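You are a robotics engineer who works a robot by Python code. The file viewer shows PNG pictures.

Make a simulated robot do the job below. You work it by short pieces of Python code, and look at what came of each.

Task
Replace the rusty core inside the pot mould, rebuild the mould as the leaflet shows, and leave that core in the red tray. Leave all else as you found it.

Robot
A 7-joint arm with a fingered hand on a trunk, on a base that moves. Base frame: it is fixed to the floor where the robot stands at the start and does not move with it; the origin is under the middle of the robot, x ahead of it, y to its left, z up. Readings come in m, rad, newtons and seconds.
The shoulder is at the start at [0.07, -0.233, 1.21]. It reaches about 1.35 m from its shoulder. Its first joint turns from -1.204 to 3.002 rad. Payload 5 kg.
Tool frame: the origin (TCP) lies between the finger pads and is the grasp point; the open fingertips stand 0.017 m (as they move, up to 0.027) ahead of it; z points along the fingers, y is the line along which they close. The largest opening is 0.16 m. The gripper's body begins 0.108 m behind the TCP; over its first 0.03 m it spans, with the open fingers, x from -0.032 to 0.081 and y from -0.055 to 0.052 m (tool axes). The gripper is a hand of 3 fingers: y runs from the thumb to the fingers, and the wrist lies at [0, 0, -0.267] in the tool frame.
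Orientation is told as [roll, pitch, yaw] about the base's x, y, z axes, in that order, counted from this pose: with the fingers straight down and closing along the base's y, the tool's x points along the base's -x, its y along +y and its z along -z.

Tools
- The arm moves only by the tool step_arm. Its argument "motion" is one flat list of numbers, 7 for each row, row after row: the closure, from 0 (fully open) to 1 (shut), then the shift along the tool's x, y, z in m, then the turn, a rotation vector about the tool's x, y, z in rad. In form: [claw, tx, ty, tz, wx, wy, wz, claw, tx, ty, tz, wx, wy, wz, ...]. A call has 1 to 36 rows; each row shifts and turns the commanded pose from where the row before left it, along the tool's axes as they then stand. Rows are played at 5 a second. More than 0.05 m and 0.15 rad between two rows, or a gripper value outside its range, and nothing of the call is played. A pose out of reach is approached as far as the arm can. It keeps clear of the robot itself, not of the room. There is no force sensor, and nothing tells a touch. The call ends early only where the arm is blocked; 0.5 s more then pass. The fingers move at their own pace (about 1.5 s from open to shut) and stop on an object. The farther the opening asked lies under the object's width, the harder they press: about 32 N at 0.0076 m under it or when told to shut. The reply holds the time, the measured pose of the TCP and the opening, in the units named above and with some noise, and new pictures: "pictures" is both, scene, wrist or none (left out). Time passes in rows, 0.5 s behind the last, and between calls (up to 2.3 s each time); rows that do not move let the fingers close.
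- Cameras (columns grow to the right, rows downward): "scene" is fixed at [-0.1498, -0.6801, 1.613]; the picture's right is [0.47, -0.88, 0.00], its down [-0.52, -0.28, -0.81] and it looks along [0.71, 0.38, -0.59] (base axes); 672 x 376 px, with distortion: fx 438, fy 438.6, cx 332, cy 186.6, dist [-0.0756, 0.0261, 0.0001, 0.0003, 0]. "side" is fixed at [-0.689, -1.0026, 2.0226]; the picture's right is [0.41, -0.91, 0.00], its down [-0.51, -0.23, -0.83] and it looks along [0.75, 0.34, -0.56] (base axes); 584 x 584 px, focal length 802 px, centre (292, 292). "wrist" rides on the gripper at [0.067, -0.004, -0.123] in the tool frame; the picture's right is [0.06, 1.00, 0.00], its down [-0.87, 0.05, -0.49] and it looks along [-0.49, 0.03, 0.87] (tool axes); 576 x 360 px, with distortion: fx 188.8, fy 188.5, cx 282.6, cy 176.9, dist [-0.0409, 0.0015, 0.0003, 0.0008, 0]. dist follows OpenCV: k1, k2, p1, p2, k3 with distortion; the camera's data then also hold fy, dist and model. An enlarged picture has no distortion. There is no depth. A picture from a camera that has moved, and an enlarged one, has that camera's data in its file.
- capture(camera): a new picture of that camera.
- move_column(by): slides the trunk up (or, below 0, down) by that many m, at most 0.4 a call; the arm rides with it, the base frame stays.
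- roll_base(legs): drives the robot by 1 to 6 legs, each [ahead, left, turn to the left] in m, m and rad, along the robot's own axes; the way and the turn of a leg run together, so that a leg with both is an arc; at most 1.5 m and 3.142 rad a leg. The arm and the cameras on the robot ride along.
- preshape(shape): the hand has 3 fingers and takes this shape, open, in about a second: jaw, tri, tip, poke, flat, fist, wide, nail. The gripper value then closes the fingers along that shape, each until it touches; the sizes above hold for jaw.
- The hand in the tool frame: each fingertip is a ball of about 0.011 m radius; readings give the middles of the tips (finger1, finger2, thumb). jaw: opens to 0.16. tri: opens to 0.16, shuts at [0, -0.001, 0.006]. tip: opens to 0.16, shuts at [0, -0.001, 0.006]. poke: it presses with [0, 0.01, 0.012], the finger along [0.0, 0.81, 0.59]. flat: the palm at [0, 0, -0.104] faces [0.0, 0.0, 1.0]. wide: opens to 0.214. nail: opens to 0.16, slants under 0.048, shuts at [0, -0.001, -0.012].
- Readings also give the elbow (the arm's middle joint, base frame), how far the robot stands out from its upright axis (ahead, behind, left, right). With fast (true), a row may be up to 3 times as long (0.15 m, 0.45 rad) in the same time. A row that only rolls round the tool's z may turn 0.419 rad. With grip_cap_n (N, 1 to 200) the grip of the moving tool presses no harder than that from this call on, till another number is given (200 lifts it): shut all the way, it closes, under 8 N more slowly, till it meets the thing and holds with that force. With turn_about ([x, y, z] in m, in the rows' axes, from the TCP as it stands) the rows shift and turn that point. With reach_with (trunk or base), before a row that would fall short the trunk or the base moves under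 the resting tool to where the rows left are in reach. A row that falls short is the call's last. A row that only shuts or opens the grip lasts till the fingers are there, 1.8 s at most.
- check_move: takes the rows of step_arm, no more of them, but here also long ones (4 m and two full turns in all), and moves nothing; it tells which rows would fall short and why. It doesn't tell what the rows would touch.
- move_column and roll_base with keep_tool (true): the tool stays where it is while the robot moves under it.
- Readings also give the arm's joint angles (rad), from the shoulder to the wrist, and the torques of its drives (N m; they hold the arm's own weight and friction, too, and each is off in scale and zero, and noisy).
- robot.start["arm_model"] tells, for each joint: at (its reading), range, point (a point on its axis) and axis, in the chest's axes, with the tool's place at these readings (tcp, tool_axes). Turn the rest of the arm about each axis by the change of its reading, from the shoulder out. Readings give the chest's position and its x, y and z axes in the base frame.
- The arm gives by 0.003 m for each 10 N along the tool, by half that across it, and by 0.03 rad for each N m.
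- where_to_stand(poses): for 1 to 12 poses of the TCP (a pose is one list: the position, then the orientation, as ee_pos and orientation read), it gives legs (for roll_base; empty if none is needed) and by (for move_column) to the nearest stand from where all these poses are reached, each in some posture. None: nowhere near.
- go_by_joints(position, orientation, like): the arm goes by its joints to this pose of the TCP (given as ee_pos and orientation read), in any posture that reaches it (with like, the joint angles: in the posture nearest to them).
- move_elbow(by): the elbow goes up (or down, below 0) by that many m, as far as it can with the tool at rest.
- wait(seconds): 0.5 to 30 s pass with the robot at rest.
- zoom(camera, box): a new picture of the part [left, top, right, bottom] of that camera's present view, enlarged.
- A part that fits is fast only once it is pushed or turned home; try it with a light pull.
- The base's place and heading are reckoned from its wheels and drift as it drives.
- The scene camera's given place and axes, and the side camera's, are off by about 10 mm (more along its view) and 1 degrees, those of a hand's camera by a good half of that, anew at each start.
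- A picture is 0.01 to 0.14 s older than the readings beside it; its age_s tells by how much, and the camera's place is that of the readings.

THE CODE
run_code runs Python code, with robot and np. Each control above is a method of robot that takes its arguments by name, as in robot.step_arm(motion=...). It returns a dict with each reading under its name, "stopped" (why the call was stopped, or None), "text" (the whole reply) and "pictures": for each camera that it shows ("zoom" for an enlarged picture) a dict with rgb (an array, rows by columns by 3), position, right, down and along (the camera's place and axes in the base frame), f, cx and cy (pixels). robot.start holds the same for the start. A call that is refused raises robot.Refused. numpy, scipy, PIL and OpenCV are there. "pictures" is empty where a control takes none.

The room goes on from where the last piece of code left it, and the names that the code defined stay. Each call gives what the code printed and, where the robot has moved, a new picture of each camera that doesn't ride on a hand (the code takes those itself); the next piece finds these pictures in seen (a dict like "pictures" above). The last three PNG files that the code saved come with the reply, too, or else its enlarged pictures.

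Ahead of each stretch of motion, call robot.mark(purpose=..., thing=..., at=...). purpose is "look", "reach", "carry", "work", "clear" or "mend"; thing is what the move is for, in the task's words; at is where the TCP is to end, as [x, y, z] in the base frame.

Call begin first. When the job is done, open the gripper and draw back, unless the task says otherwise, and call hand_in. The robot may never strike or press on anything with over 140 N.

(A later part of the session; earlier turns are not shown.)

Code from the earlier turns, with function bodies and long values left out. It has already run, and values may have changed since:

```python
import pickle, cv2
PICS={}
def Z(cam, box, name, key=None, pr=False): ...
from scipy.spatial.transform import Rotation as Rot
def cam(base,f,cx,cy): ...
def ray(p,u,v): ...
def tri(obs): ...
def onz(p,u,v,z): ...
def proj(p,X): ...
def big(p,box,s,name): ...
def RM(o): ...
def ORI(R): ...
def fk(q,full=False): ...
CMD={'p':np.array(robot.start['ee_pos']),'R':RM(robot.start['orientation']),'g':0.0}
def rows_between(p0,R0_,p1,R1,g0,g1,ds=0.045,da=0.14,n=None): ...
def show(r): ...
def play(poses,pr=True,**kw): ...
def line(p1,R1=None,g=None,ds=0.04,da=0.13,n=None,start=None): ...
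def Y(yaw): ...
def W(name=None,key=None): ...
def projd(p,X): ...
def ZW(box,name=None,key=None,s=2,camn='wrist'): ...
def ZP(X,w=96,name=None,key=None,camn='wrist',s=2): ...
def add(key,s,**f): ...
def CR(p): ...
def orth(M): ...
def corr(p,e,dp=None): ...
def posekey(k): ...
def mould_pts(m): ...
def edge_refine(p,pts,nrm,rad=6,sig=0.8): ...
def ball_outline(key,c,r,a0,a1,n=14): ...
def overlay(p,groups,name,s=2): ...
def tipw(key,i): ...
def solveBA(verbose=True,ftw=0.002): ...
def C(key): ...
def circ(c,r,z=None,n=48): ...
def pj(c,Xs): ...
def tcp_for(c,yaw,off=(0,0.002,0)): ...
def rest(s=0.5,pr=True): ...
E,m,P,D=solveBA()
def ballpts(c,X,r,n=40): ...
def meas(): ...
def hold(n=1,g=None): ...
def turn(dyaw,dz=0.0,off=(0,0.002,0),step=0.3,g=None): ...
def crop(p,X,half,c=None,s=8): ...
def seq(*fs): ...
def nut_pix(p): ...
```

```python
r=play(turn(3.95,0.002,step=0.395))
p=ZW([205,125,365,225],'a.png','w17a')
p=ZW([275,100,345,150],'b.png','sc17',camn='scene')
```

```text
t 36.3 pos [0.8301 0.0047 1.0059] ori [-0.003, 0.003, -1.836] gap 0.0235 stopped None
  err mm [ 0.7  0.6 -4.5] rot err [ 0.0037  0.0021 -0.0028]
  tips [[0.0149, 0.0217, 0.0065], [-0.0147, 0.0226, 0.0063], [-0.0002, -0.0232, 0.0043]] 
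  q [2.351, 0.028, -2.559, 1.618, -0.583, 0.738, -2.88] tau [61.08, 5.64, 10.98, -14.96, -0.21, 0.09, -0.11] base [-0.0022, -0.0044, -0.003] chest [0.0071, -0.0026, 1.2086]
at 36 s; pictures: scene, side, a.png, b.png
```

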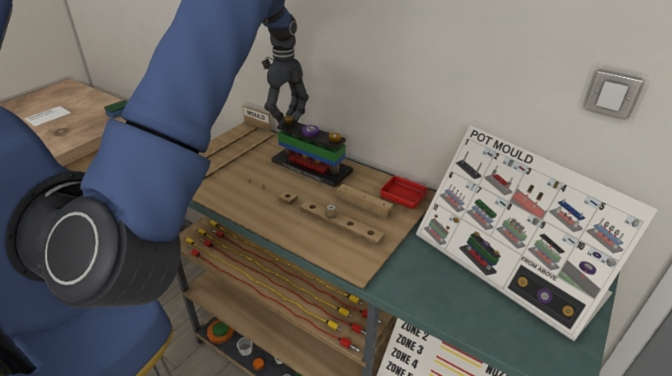

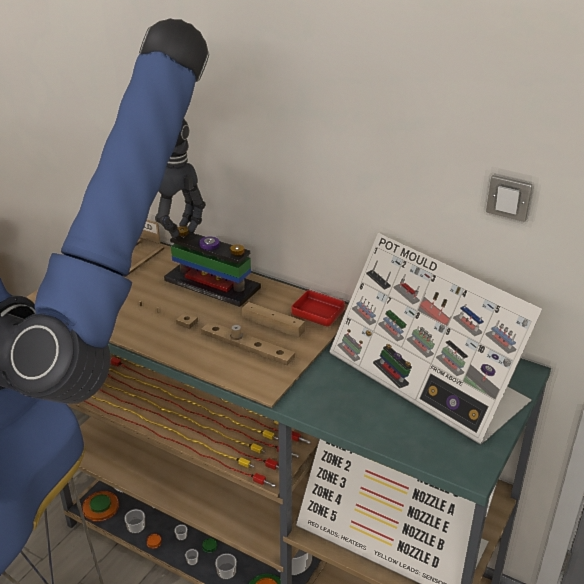

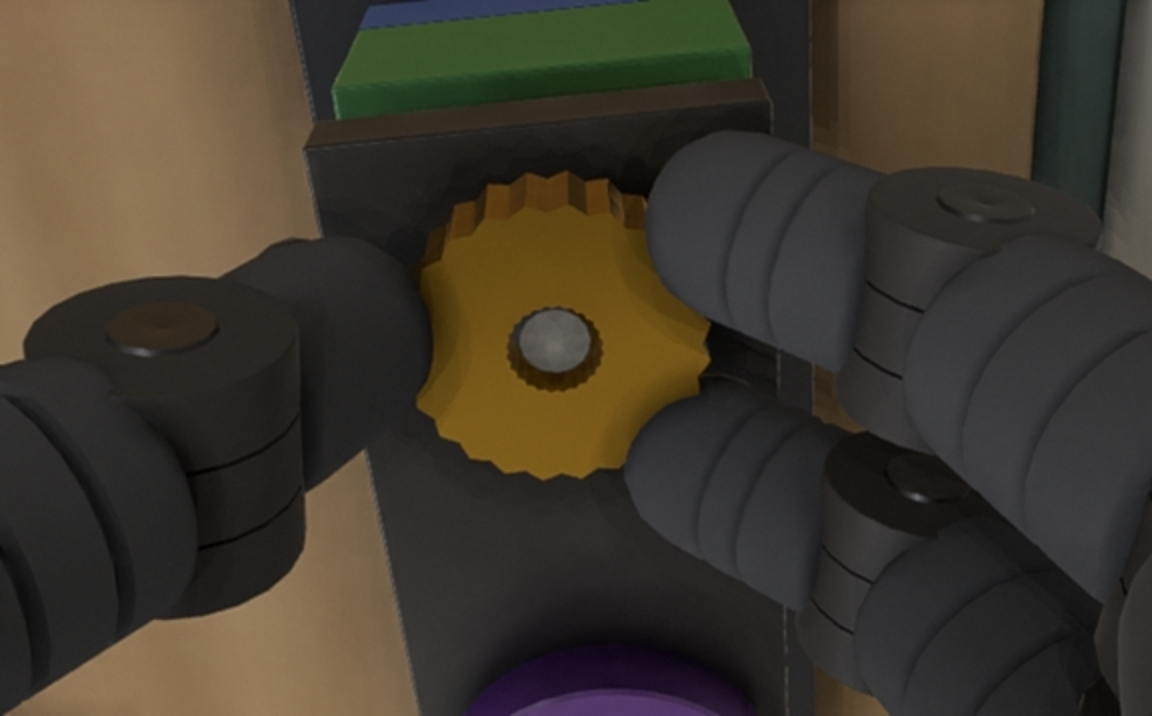

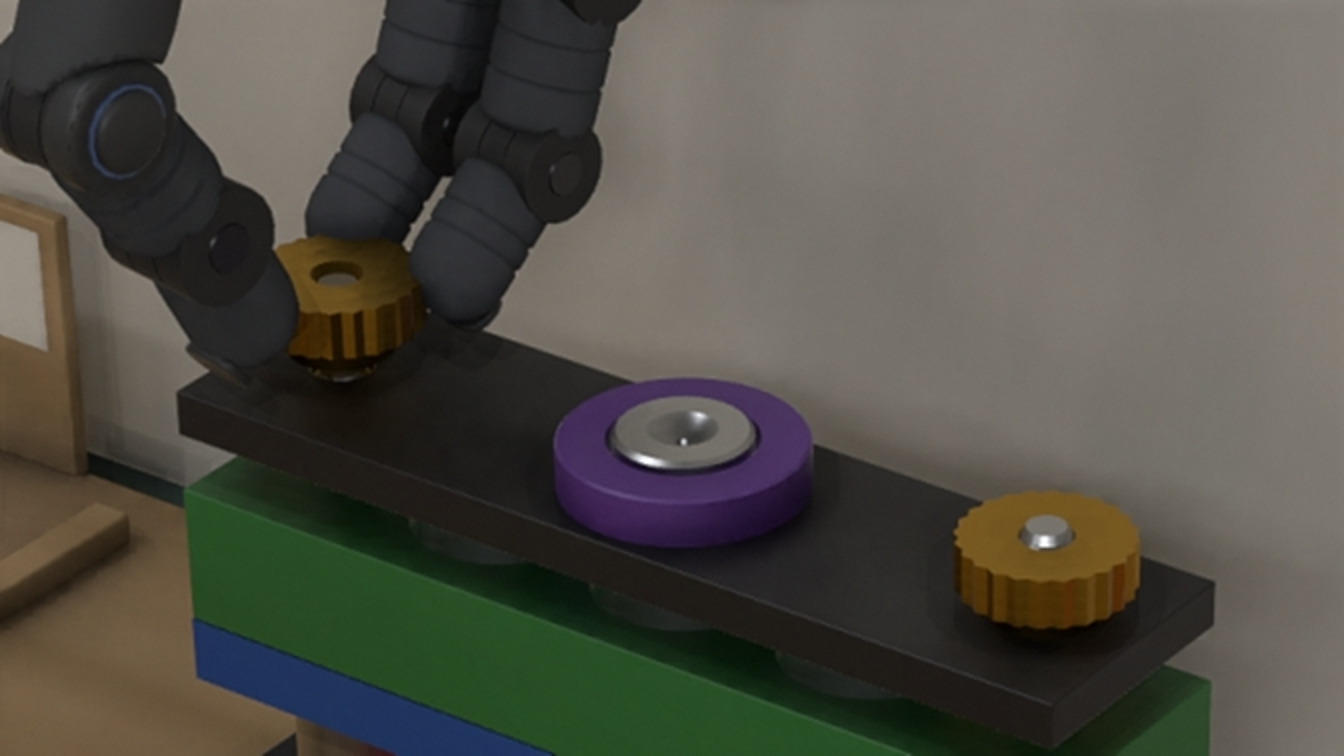

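```python
def backstroke(zc,ang=5.85):
    dz=zc-CMD['p'][2]
    return play(seq(lambda:line(CMD['p']+[0,0,max(dz,-0.003)],n=1),lambda:hold(1,0.73),lambda:turn(-ang,zc-CMD['p'][2],step=0.395)),pr=False)
r=backstroke(1.0048)
p=ZW([205,125,365,225],None,'w18a');print(nut_pix(p),r['ee_pos'])
r=play(seq(lambda:hold(1,1.0),lambda:turn(1.56,0.004,step=0.39),lambda:turn(4.29,0.003,step=0.39)))
p=ZW([205,125,365,225],'a.png','w19a')
p=ZW([275,100,345,150],'b.png','sc19',camn='scene')
```

```text
[554.8684 348.4768] [0.8289, 0.0023, 1.0041]
t 45.9 pos [0.8297 0.0035 1.0066] ori [-0.001, 0.006, -1.83] gap 0.025 stopped None
  err mm [ 0.3 -0.6 -5.2] rot err [ 0.0061 -0.0006  0.0032]
  tips [[0.0149, 0.0216, 0.0054], [-0.0151, 0.0238, 0.006], [0.0001, -0.0221, 0.0039]] 
  q [2.356, 0.028, -2.562, 1.621, -0.578, 0.738, -2.882] tau [60.46, 5.57, 8.61, -13.76, -0.84, 0.66, -0.24] base [-0.0022, -0.0044, -0.003] chest [0.0069, -0.002, 1.2092]
at 46 s; pictures: scene, side, a.png, b.png
```

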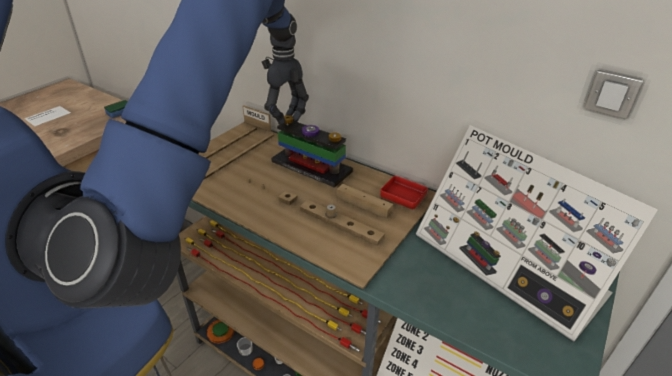

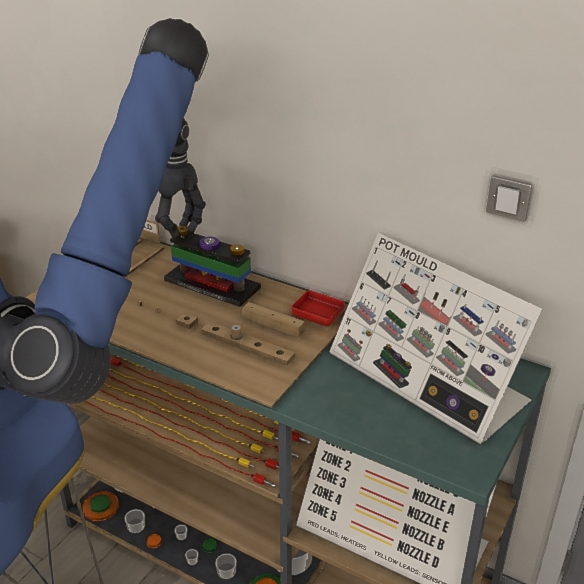

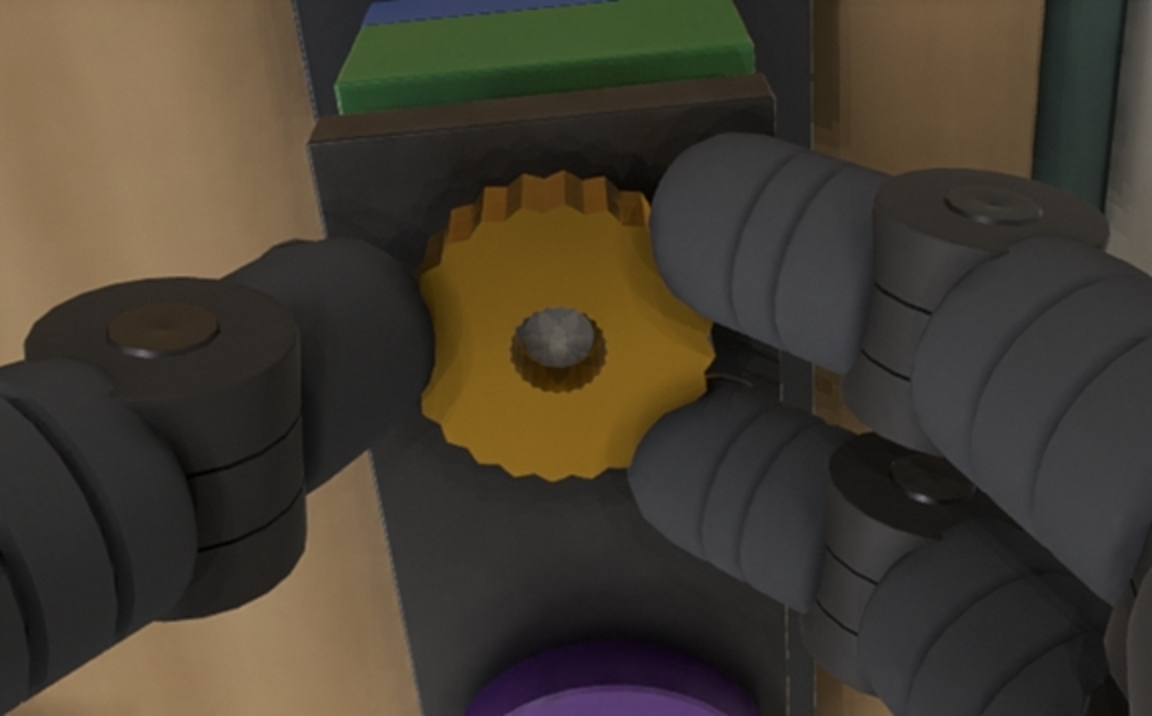

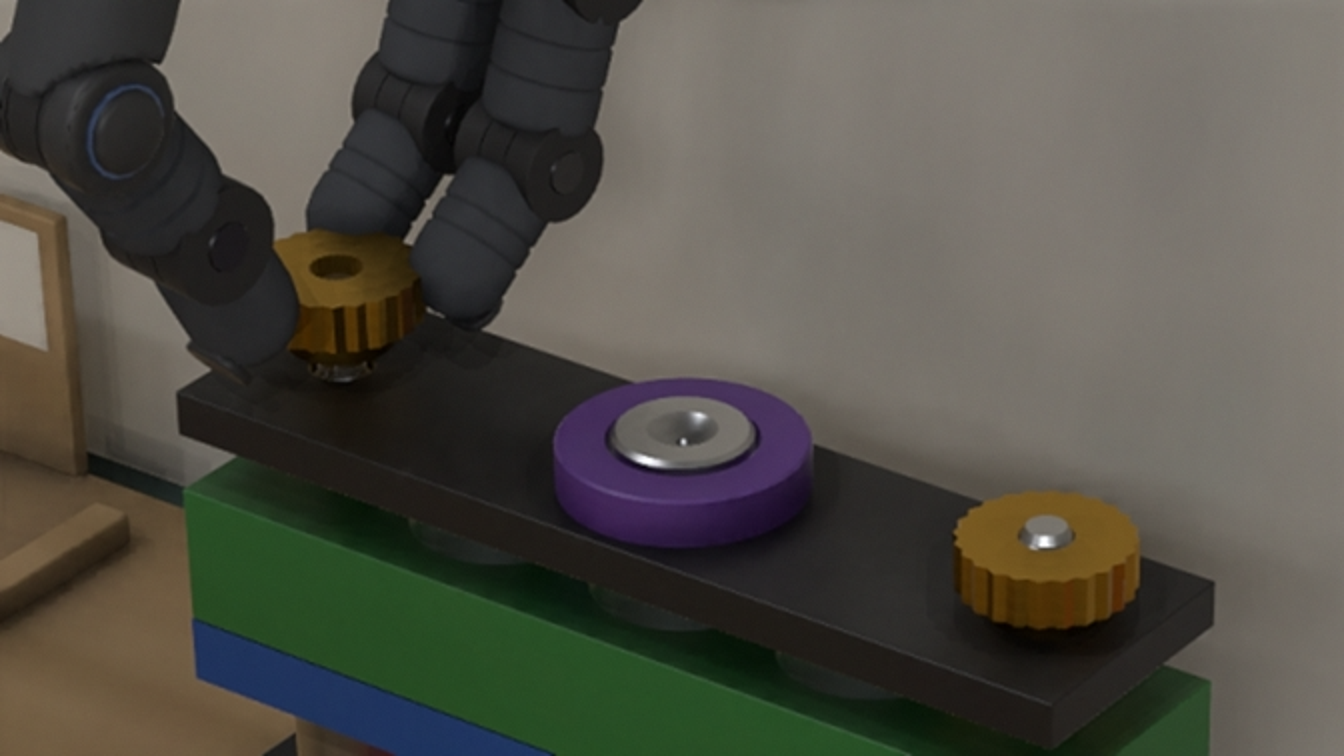

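```python
def match(p,ref,box,srch=25):
    x0,y0,x1,y1=box;T=cv2.GaussianBlur(ref['rgb'],(0,0),0.8)[y0:y1,x0:x1].astype(np.float32)
    X0,Y0=max(0,x0-srch),max(0,y0-srch);I=cv2.GaussianBlur(p['rgb'],(0,0),0.8)[Y0:y1+srch,X0:x1+srch].astype(np.float32)
    M=cv2.matchTemplate(I,T,cv2.TM_CCOEFF_NORMED);j,i=np.unravel_index(M.argmax(),M.shape)
    def sub(a,b,c): return 0.5*(a-c)/(a-2*b+c)
    dx=i+(sub(*M[j,i-1:i+2]) if 0<i<M.shape[1]-1 else 0);dy=j+(sub(*M[j-1:j+2,i]) if 0<j<M.shape[0]-1 else 0)
    return np.array([dx+X0-x0,dy+Y0-y0]),float(M.max())
BORE=(150,123,186,146)
for k in('sc8','sc11','sc14','sc17','sc19'):
    print(k,'nutR',match(PICS[k],PICS['sc8'],(470,235,612,320))[0],'left corner',match(PICS[k],PICS['sc8'],(80,205,120,340))[0])
zc=1.0048;rise=5.6;ns=4
for it in range(3):
    zc+=0.0014;ns+=1
    r=backstroke(zc)
    p=ZW([205,125,365,225],None);print('regrip',nut_pix(p),r['ee_pos'])
    r=play(seq(lambda:hold(1,1.0),lambda:turn(1.56,0.004,step=0.39),lambda:turn(4.29,0.003,step=0.39)),pr=False)
    p=ZW([205,125,365,225],'a.png')
    p=ZW([275,100,345,150],'b.png','scS%d'%ns,camn='scene')
    d,q=match(p,PICS['sc19'],BORE);new=5.6-d[1]/2.2
    print('stroke',ns,'rise',round(new,2),'match',round(q,2),d,'corner',match(p,PICS['sc8'],(80,205,120,340))[0],r['ee_pos'],r['joint torques'],r['stopped'])
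    ok=abs(new-rise-1.4)<0.5 and not r['stopped'];rise=new
    if not ok:break
```

```text
sc8 nutR [0.0009 0.001 ] left corner [-0.0008 -0.0049]
sc11 nutR [-0.0091  0.0531] left corner [-0.0309 -0.0339]
sc14 nutR [-0.0557  0.0961] left corner [-0.2598  0.2247]
sc17 nutR [-0.129   0.1141] left corner [-0.3923  0.314 ]
sc19 nutR [-0.2173  0.1543] left corner [-0.5774  0.1892]
regrip [561.097  358.1643] [0.8279, 0.0032, 1.0058]
stroke 5 rise 12.81 match 0.99 [  0.0933 -15.8683] corner [-0.6998  1.1548] [0.8282, 0.0037, 1.0116] [52.79, 3.43, 8.27, -10.95, -0.62, 0.01, -0.07] None
at 55 s; pictures: scene, side, a.png, b.png
```

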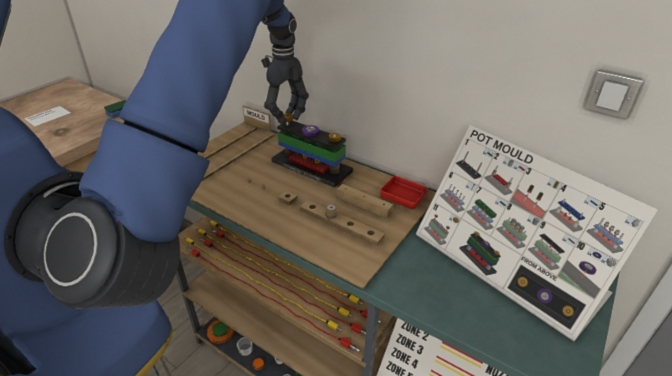

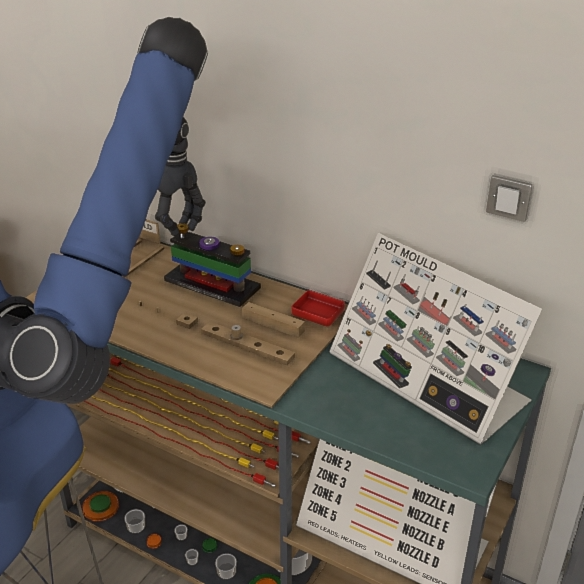

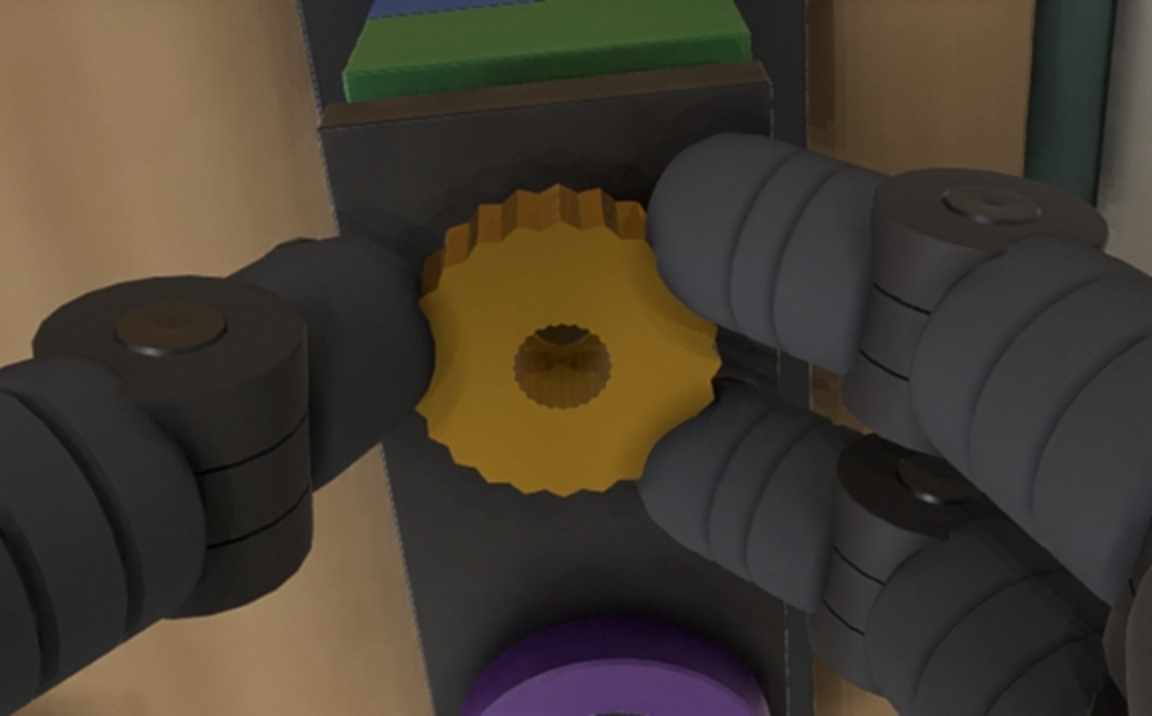

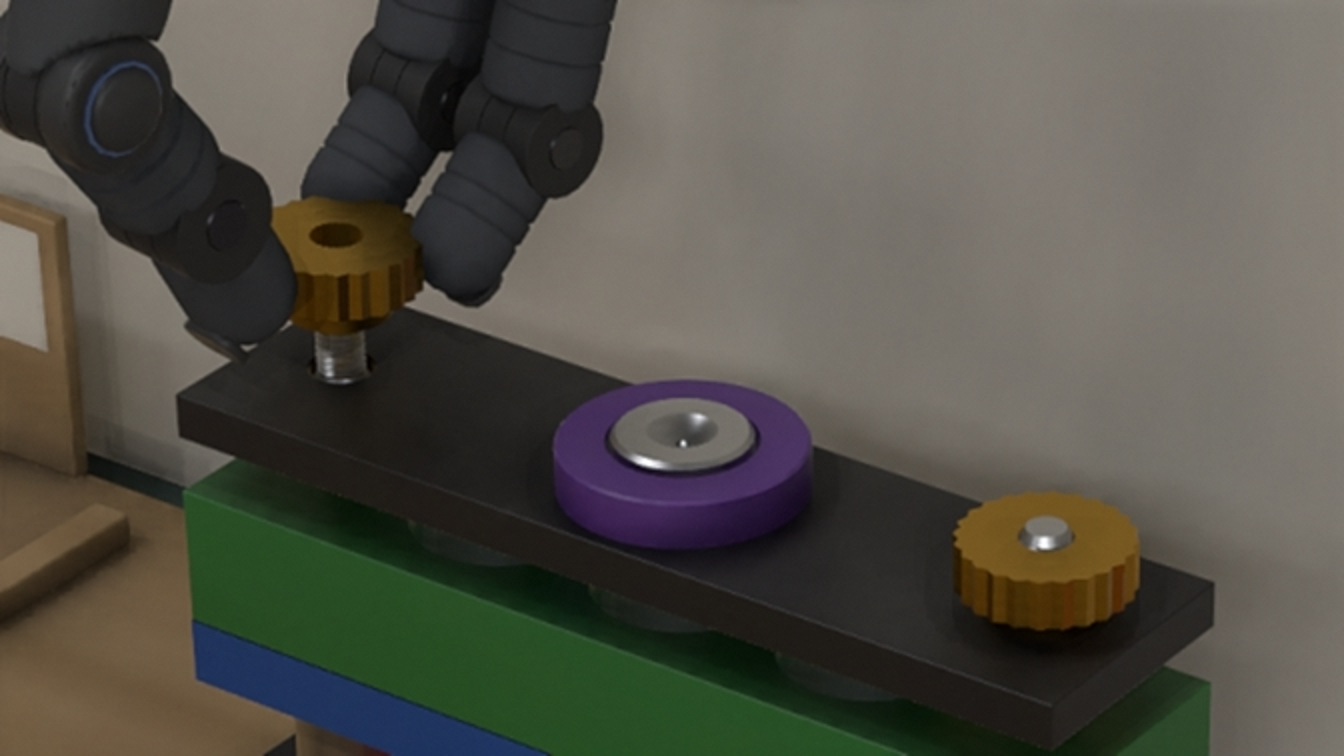

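```python
from scipy.interpolate import BSpline
def curyaw(near):
    y=ORI(CMD['R'])[2];return y+2*np.pi*np.round((near-y)/(2*np.pi))
def path(pts,dyaw=0.0,g=None,v=0.04,w=0.3,rot=(0.0,1.0),gr=(0.0,1.0),n=None,tilt=None):
    """smooth (B-spline) path from the command through control points; yaw and grip change within the given parts of the time"""
    cp=np.vstack([CMD['p']]+[np.array(q,float) for q in pts]);k=min(2,len(cp)-1)
    t=np.r_[[0]*k,np.linspace(0,1,len(cp)-k+1),[1]*k];S=BSpline(t,cp,k)(np.linspace(0,1,400))
    L=np.r_[0,np.cumsum(np.linalg.norm(np.diff(S,axis=0),axis=1))]
    ease=lambda s:0.35*s+0.65*(3*s*s-2*s**3)
    if n is None:n=int(np.ceil(max(L[-1]*1.33/v,abs(dyaw)*1.33/w/(rot[1]-rot[0]),2)))
    g=CMD['g'] if g is None else g;out=[]
    for s in np.arange(1,n+1)/n:
        l=ease(s)*L[-1];p=np.array([np.interp(l,L,S[:,i]) for i in range(3)])
        a=ease(np.clip((s-rot[0])/(rot[1]-rot[0]),0,1));b=np.clip((s-gr[0])/(gr[1]-gr[0]),0,1)
        R=Rot.from_rotvec([0,0,dyaw*a]).as_matrix()@CMD['R']
        if tilt is not None:R=Rot.from_rotvec(np.array(tilt)*a).as_matrix()@R
        out.append((p,R,CMD['g']+(g-CMD['g'])*b))
    return out
peg1=P['peg1'].copy();peg2=P['peg2'].copy()
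y0=curyaw(4.4);y1=1.47
end=tcp_for([peg1[0],peg1[1],0.95],y1)
robot.mark(purpose='carry',thing='left nut to its parking peg',at=[float(end[0]),float(end[1]),0.879])
c0=CMD['p'].copy()
ps=seq(lambda:line(c0+[0,0,0.016],n=2),lambda:path([c0+[0,0,0.05],end+[0,0,0.11],end],y1-y0,w=0.36))
print(len(ps))
try:
    r=play(ps+[ps[-1]])
except robot.Refused as e:
    print('refused',e)
    r=play(ps+[ps[-1]],fast=True)
p=ZW([205,100,365,215],'a.png','w20a')
W('b.png','w20')
```

```text
14
refused row 4 steps farther than a row can; nothing moved
t 58.6 pos [0.6662 0.0345 0.9477] ori [-0.001, -0.002, 1.469] gap 0.024 stopped None
  err mm [-0.2 -0.4 -2.3] rot err [ 0.0019 -0.0012 -0.001 ]
  tips [[0.0155, 0.0225, 0.0058], [-0.0152, 0.0245, 0.0073], [0.0, -0.0204, 0.0041]] 
  q [2.053, 0.29, -1.97, 1.946, -1.168, 0.333, 0.162] tau [52.11, 0.4, 16.11, -4.48, -0.21, -0.31, -0.26] base [-0.0022, -0.0044, -0.003] chest [0.0061, -0.0026, 1.2108]
at 59 s; pictures: scene, side, a.png, b.png
```

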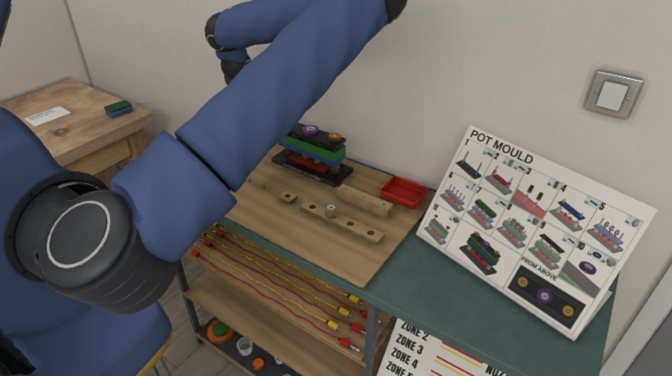

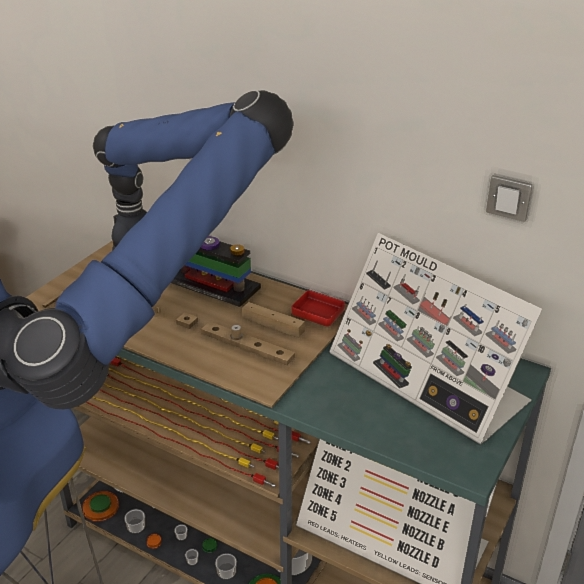

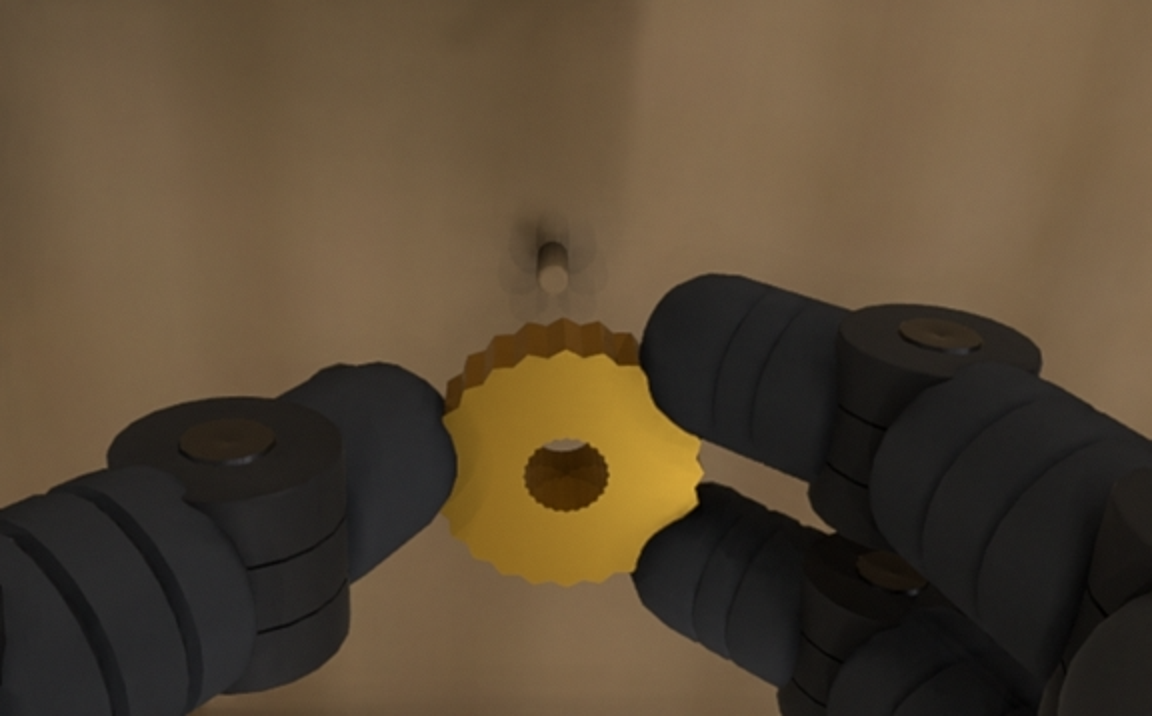

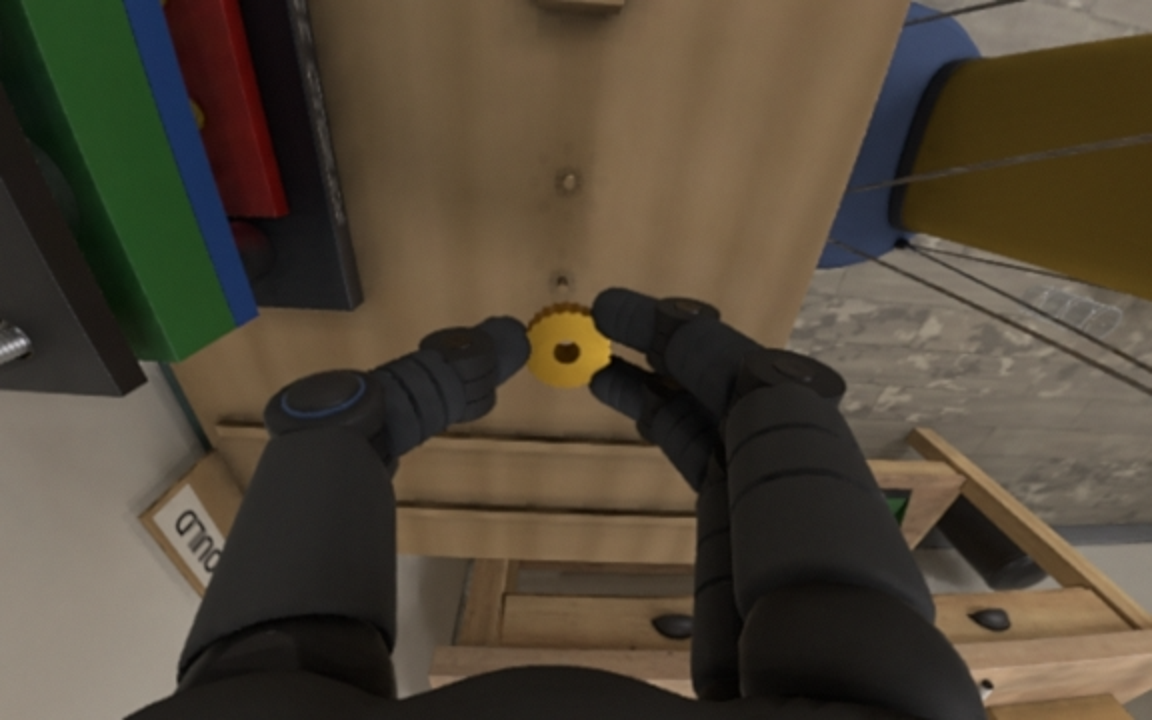

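```python
r=rest()
p=ZW([205,75,365,200],'a.png','w21a')
p=ZW([40,95,200,215],'b.png','w21b')
p=ZW([205,125,365,225],'c.png','w21c')
```

```text
t 59.1 pos [0.6659 0.0346 0.949 ] ori [-0.001, -0.004, 1.473] gap 0.024 stopped None
  err mm [-0.5 -0.3 -1. ] rot err [ 0.0039 -0.0014  0.003 ]
  tips [[0.0155, 0.0225, 0.0058], [-0.0152, 0.0245, 0.0073], [0.0, -0.0204, 0.0041]] 
  q [2.054, 0.291, -1.972, 1.944, -1.168, 0.333, 0.157] tau [51.77, -1.32, 15.87, -4.34, -0.26, -0.32, -0.14] base [-0.0022, -0.0044, -0.003] chest [0.006, -0.0026, 1.2107]
at 59 s; pictures: scene, side, a.png, b.png, c.png
```

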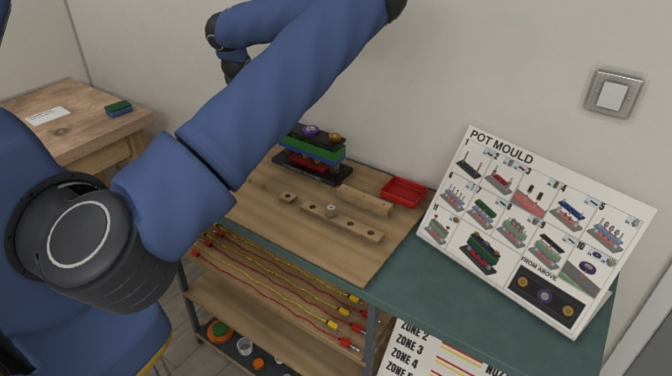

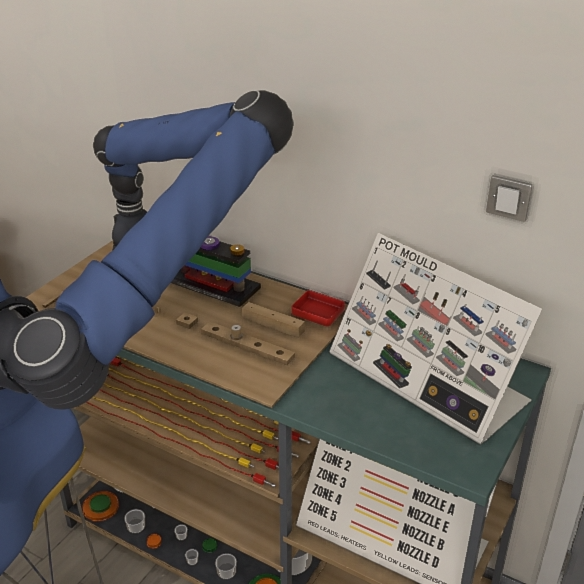

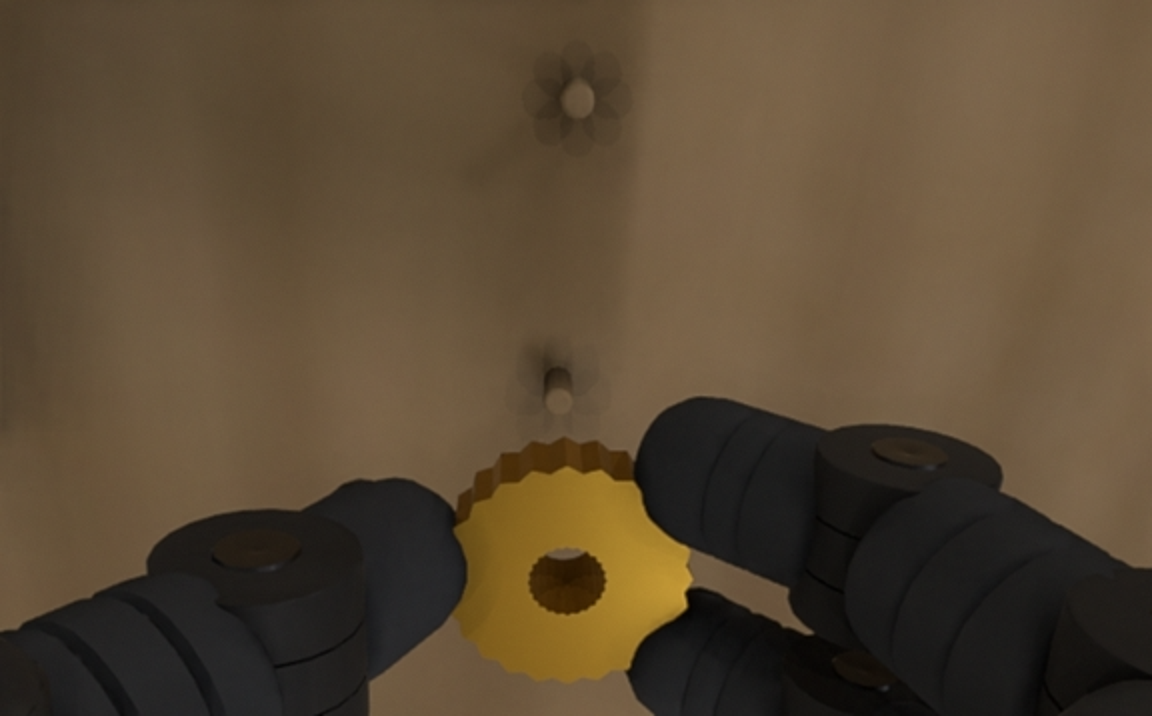

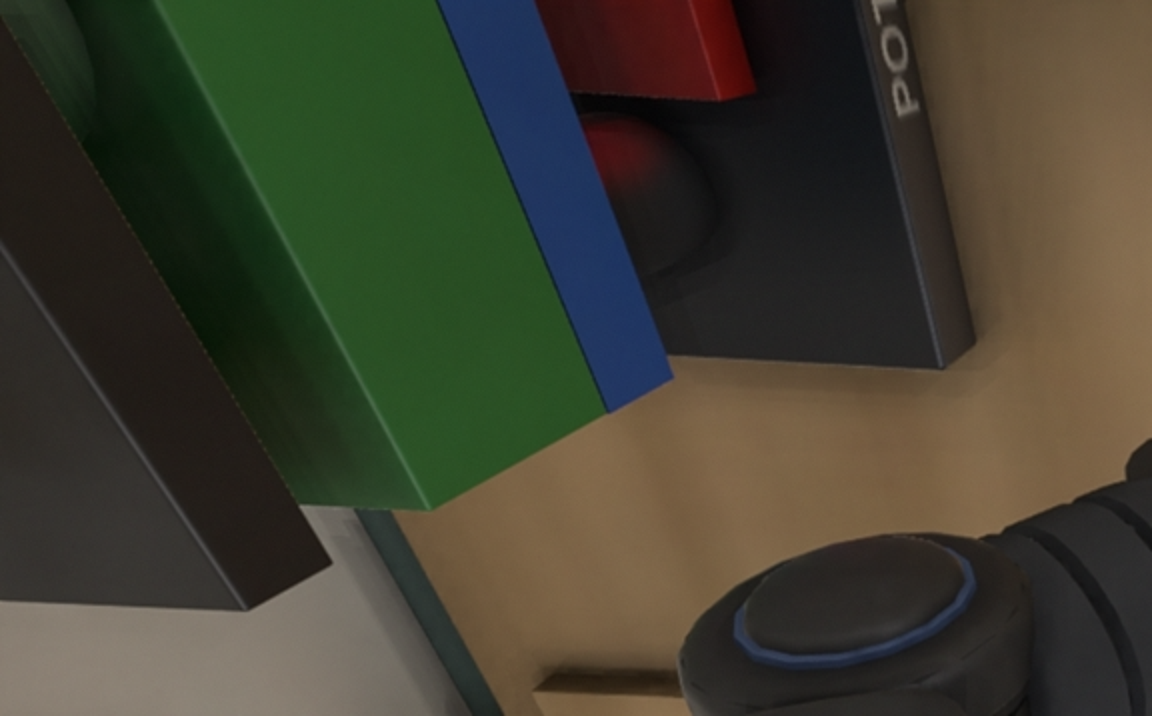

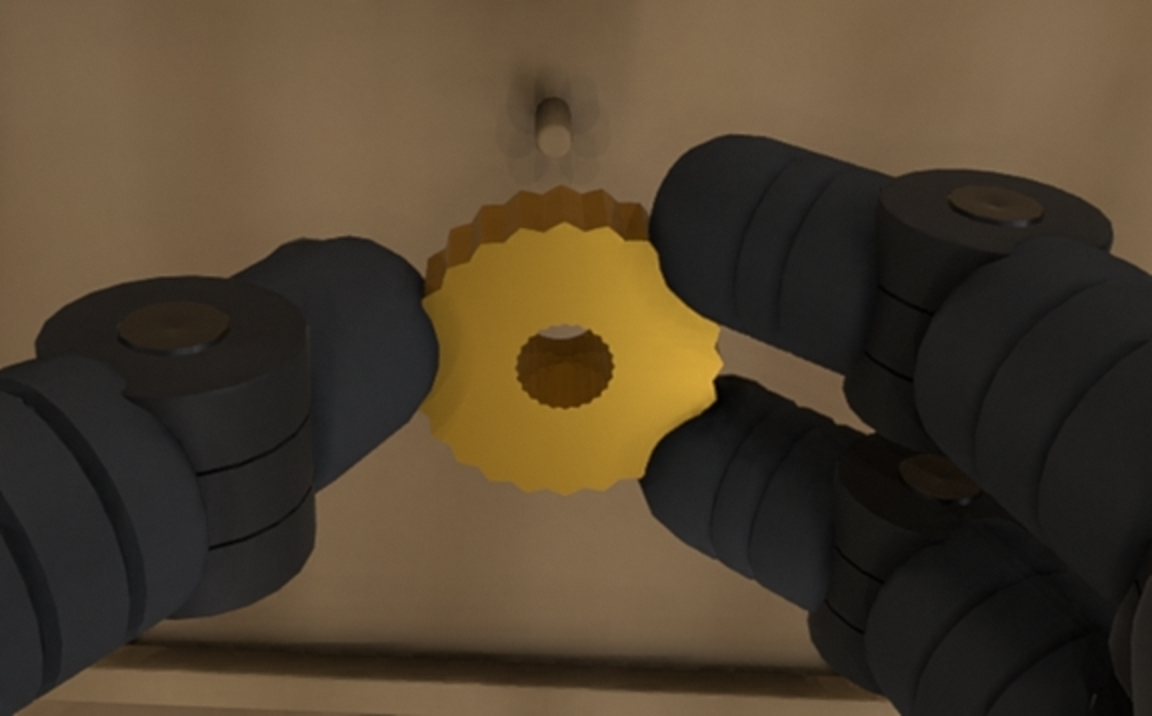

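```python
add('w21a',2,peg2=(578,100),peg1=(559,401))
add('w21b',2,tp_fl=(247,609),g_fl=(430,510),b_fl=(942,368))
add('w8a',2,studL=(558,366),tp_fl=(779,107));add('w10a',2,studL=(553,357),tp_fl=(274,232));add('w5a',2,studL=(566,367),tp_fl=(372,77));add('w12a',2,studL=(545,363),tp_fl=(363,70))
E,m,P,D=solveBA()
def zat(c,uv,X):
    o,d=ray(c,uv[0]/2,uv[1]/2);t=((X[:2]-o[:2])@d[:2])/(d[:2]@d[:2]);return (o+t*d)[2]
c=C('w21b')
print('tp top/bot',zat(c,(247,609),P['tp_fl']),zat(c,(331,564),P['tp_fl']),'green',zat(c,(430,510),P['g_fl']),zat(c,(608,412),P['g_fl']),'blue bot',zat(c,(673,378),P['g_fl']),'base',zat(c,(942,368),P['b_fl']),zat(c,(975,343),P['b_fl']))
# camera in tool frame
def cam_in_tool(p):
    s=p['state'];R=RM(s['orientation']);c=corr(p,E['wrist']);return R.T@(c['position']-np.array(s['ee_pos'])),R.T@CR(c)
cts=[cam_in_tool(PICS[k]) for k in('w1a','w2a','w4a','w5a','w8a','w10a','w12a','w21a')]
CT_p=np.mean([c[0] for c in cts],0);CT_R=orth(np.mean([c[1] for c in cts],0));print(CT_p,np.std([c[0] for c in cts],0),CT_R)
def TC(p):
    return dict(position=CT_p,right=CT_R[:,0],down=CT_R[:,1],along=CT_R[:,2],f=p['f'],cx=p['cx'],cy=p['cy'])
for k,uv in(('w21c',(565,366.5)),('w6a',(563,358))):
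    for z in(-0.001,0,0.001,0.002):print(k,onz(TC(PICS[k]),uv[0]/2,uv[1]/2,z))
```

```text
rms 0.6216493909923141 [('w0b', 'b_fr', array([-2.1, -1.5])), ('sdM', 'g_fl', array([ 0.2, -2.1])), ('sdM', 'g_fr', array([-3.1,  0.1]))]
E {'wrist': array([ 0.0023, -0.001 , -0.0053,  0.0017,  0.0024,  0.0103]), 'scene': array([-0.0101,  0.0002,  0.0164,  0.0053,  0.004 , -0.0071]), 'side': array([-0.0071, -0.0005,  0.0055,  0.0018,  0.0021,  0.004 ])} sd [0.0004 0.0007 0.0015 0.0012 0.0015 0.002 ] dr -0.0004433237293728211
mould [ 0.8232 -0.0819 -0.107   0.0848  0.9995  0.9936  0.1044  0.0275  0.9817
  0.1044  0.0274  0.9597  0.1189  0.049   0.8754] 
sd [0.0004 0.0005 0.0024 0.0002 0.0016 0.0016 0.0003 0.0001 0.0016 0.0003
 0.0001 0.0016 0.0003 0.0002 0.0017]
studs [0.8322 0.0024 0.9995] [ 0.8141 -0.1662  0.9995]
blk [ 0.6494 -0.1078  0.8743] [0.0006 0.0006 0.0017]
core [ 0.634  -0.2521  0.9001] [0.0008 0.0009 0.0017]
hole1 [ 0.6403 -0.1924  0.874 ] [0.0007 0.0008 0.0017]
hole3 [ 0.6272 -0.3115  0.8741] [0.0009 0.001  0.0017]
hole4 [ 0.6158 -0.3734  0.8783] [0.0059 0.0028 0.0055]
peg1 [0.6651 0.0355 0.8733] [0.0005 0.0004 0.0017]
peg2 [ 0.6592 -0.0188  0.8735] [0.0005 0.0004 0.0017]
pin1 [ 0.7356 -0.2428  0.8903] [0.0007 0.0008 0.0017]
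pin2 [ 0.7286 -0.3025  0.8902] [0.0008 0.0009 0.0017]
pin3 [ 0.7223 -0.362   0.8903] [0.0009 0.001  0.0017]
r1f [0.9258 0.133  0.8679] [0.0009 0.0007 0.0019]
r1n [0.5504 0.1739 0.8683] [0.0007 0.0007 0.0019]
r2f [0.9332 0.212  0.8686] [0.0016 0.0011 0.002 ]
r2n [0.5589 0.2529 0.8674] [0.0008 0.0007 0.0022]
{'w0': array([-0.0001, -0.0002, -0.    ,  0.001 ,  0.0005, -0.001 ]), 'w1': array([ 0.    ,  0.0003,  0.    , -0.0005,  0.    ,  0.0004]), 'w10': array([ 0.0001,  0.0004, -0.    ,  0.0003, -0.0002, -0.0003]), 'w12': array([ 0.0001,  0.0001, -0.0005,  0.0003, -0.0003, -0.0002]), 'w2': array([ 0.0006, -0.0004,  0.0001,  0.0001,  0.0006,  0.0007]), 'w21': array([-0.0005, -0.0003,  0.0011, -0.0003,  0.0001, -0.0002]), 'w4': array([ 0.0002,  0.0001,  0.0006, -0.0017, -0.0005,  0.0011]), 'w5': array([-0.    , -0.0005, -0.0003, -0.0003,  0.    ,  0.    ]), 'w8': array([-0.0003,  0.0004, -0.0003,  0.0005,  0.0003, -0.0001])}
tp top/bot 0.9816661019931154 0.9725104243516409 green 0.9597425991662628 0.9299022032492598 blue bot 0.9161507229640734 base 0.8754224364489515 0.8608726034229814
[ 0.0701 -0.0019 -0.1269] [0.0005 0.0012 0.0011] [[ 0.0538 -0.8709 -0.4886]
 [ 0.9985  0.0437  0.0321]
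 [-0.0066 -0.4896  0.8719]]
w21c [ 0.0003  0.0033 -0.001 ]
w21c [-0.0002  0.0033  0.    ]
w21c [-0.0008  0.0034  0.001 ]
w21c [-0.0014  0.0034  0.002 ]
w6a [ 0.0013  0.003  -0.001 ]
w6a [0.0008 0.0031 0.    ]
w6a [0.0002 0.0031 0.001 ]
w6a [-0.0003  0.0031  0.002 ]
at 59 s; pictures: none, as the robot has not moved
```

```python
CMD['p']=CMD['p']+np.array([-0.0004,-0.0007,-0.0011])
def WC(p):
    """wrist camera placed by this picture's own pose reading and the fitted mount"""
    s=p['state'];R=RM(s['orientation']);M=R@CT_R
    q=dict(p);q.update(position=np.array(s['ee_pos'])+R@CT_p,right=M[:,0],down=M[:,1],along=M[:,2]);return q
def inhand(p,t):
    s=p['state'];return np.array(s['ee_pos'])+RM(s['orientation'])@np.array(t)
p=PICS['w21c']
X=onz(WC(p),554/2,140/2,0.8733-0.0011);N=inhand(p,[-0.0002,0.0033,0.016]);print(X,N,(X-N)*1000)
tgt=CMD['p']+[X[0]-N[0],X[1]-N[1],0];tgt[2]=0.880
robot.mark(purpose='carry',thing='left nut onto its parking peg',at=[float(x) for x in tgt])
r=play(seq(lambda:line(tgt+[0,0,0.022],n=3),lambda:line(tgt,n=3),lambda:hold(1)))
p=ZW([205,125,365,225],'a.png','w22a')
```

```text
[0.6637 0.0369 0.8722] [0.6627 0.0352 0.933 ] [  1.0564   1.673  -60.7976]
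t 60.6 pos [0.6666 0.0361 0.8798] ori [0.001, -0.001, 1.463] gap 0.0241 stopped None
  err mm [-0.4  0.2 -0.2] rot err [ 0.0011  0.0009 -0.007 ]
  tips [[0.0155, 0.0225, 0.0058], [-0.0152, 0.0245, 0.0073], [0.0, -0.0204, 0.0041]] 
  q [1.97, 0.271, -2.014, 1.939, -1.127, 0.241, 0.173] tau [51.31, -2.39, 18.09, -3.42, 0.86, -0.29, -0.15] base [-0.0022, -0.0044, -0.003] chest [0.0051, -0.0033, 1.2093]
at 61 s; pictures: scene, side, a.png
```

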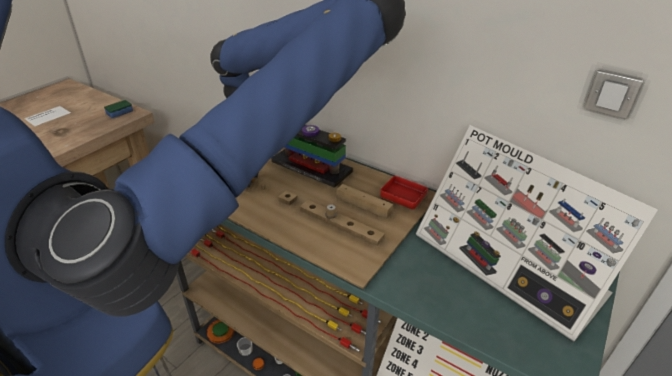

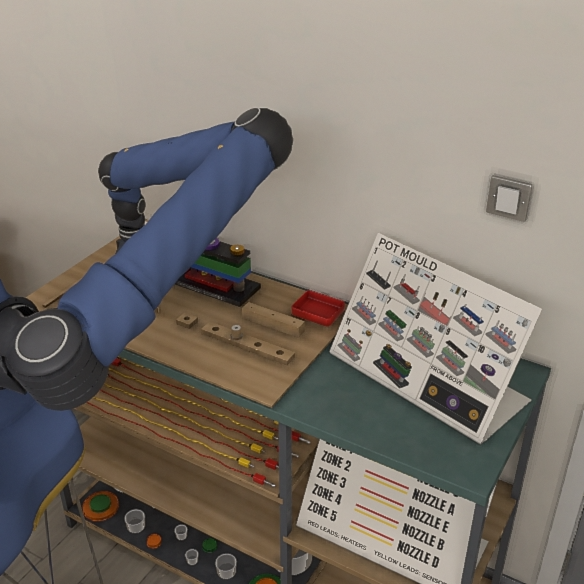

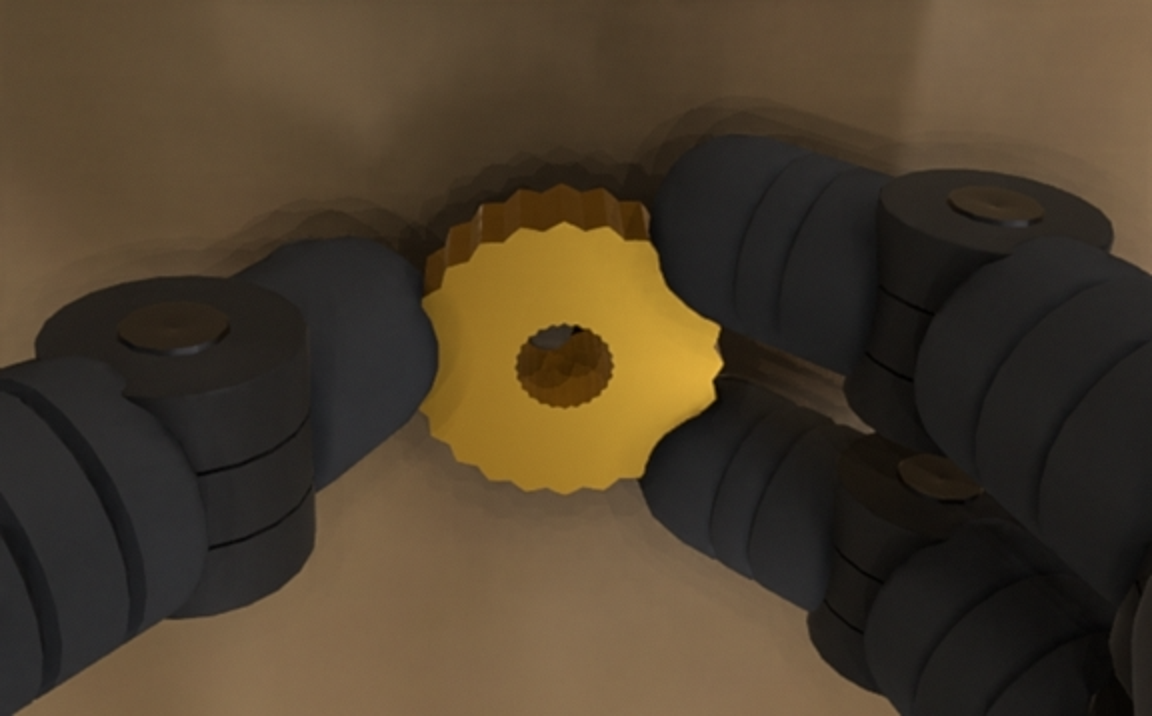

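```python
nutL=P['studL'].copy();nutR=P['studR'].copy();peg1=P['peg1'].copy();peg2=P['peg2'].copy()
robot.mark(purpose='clear',thing='left nut on its parking peg',at=[float(x) for x in CMD['p']+[0,0,0.02]])
r=play(seq(lambda:line(CMD['p']+[0,0,-0.001],n=1),lambda:hold(1,0.70)),pr=False)
p=ZW([205,125,365,225],'a.png','w23a')
y1=-1.7;OFF=(0,0.0026,0)
end=tcp_for([nutR[0],nutR[1],1.022],y1,OFF);c0=CMD['p'].copy()
robot.mark(purpose='reach',thing='right nut of the pot mould',at=[float(end[0]),float(end[1]),0.9995])
ps=seq(lambda:line(c0+[0,0,0.02],n=2),lambda:path([c0+[0,-0.01,0.12],[0.72,-0.07,1.07],end+[0,0,0.04],end],y1-curyaw(1.47),g=0.68,v=0.05,w=0.36))
print(len(ps));r=play(ps+[ps[-1]]*2,fast=True)
p=ZW([205,125,365,225],'b.png','w24a')
p=ZW([60,90,300,260],'c.png','w24b')
```

```text
14
t 65.3 pos [ 0.8118 -0.1669  1.0215] ori [0.004, -0.001, -1.706] gap 0.0501 stopped None
  err mm [ 0.3 -1.1 -0.5] rot err [-0.0015 -0.0038 -0.006 ]
  tips [[0.0148, 0.0362, 0.0059], [-0.0151, 0.0355, 0.0064], [0.0003, -0.0374, 0.0045]] 
  q [2.124, 0.501, -2.073, 1.676, -1.307, 0.445, 2.819] tau [51.88, -7.36, 16.18, -6.18, -0.08, -0.47, -0.26] base [-0.0022, -0.0044, -0.003] chest [0.0049, -0.0036, 1.2091]
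at 65 s; pictures: scene, side, a.png, b.png, c.png
```

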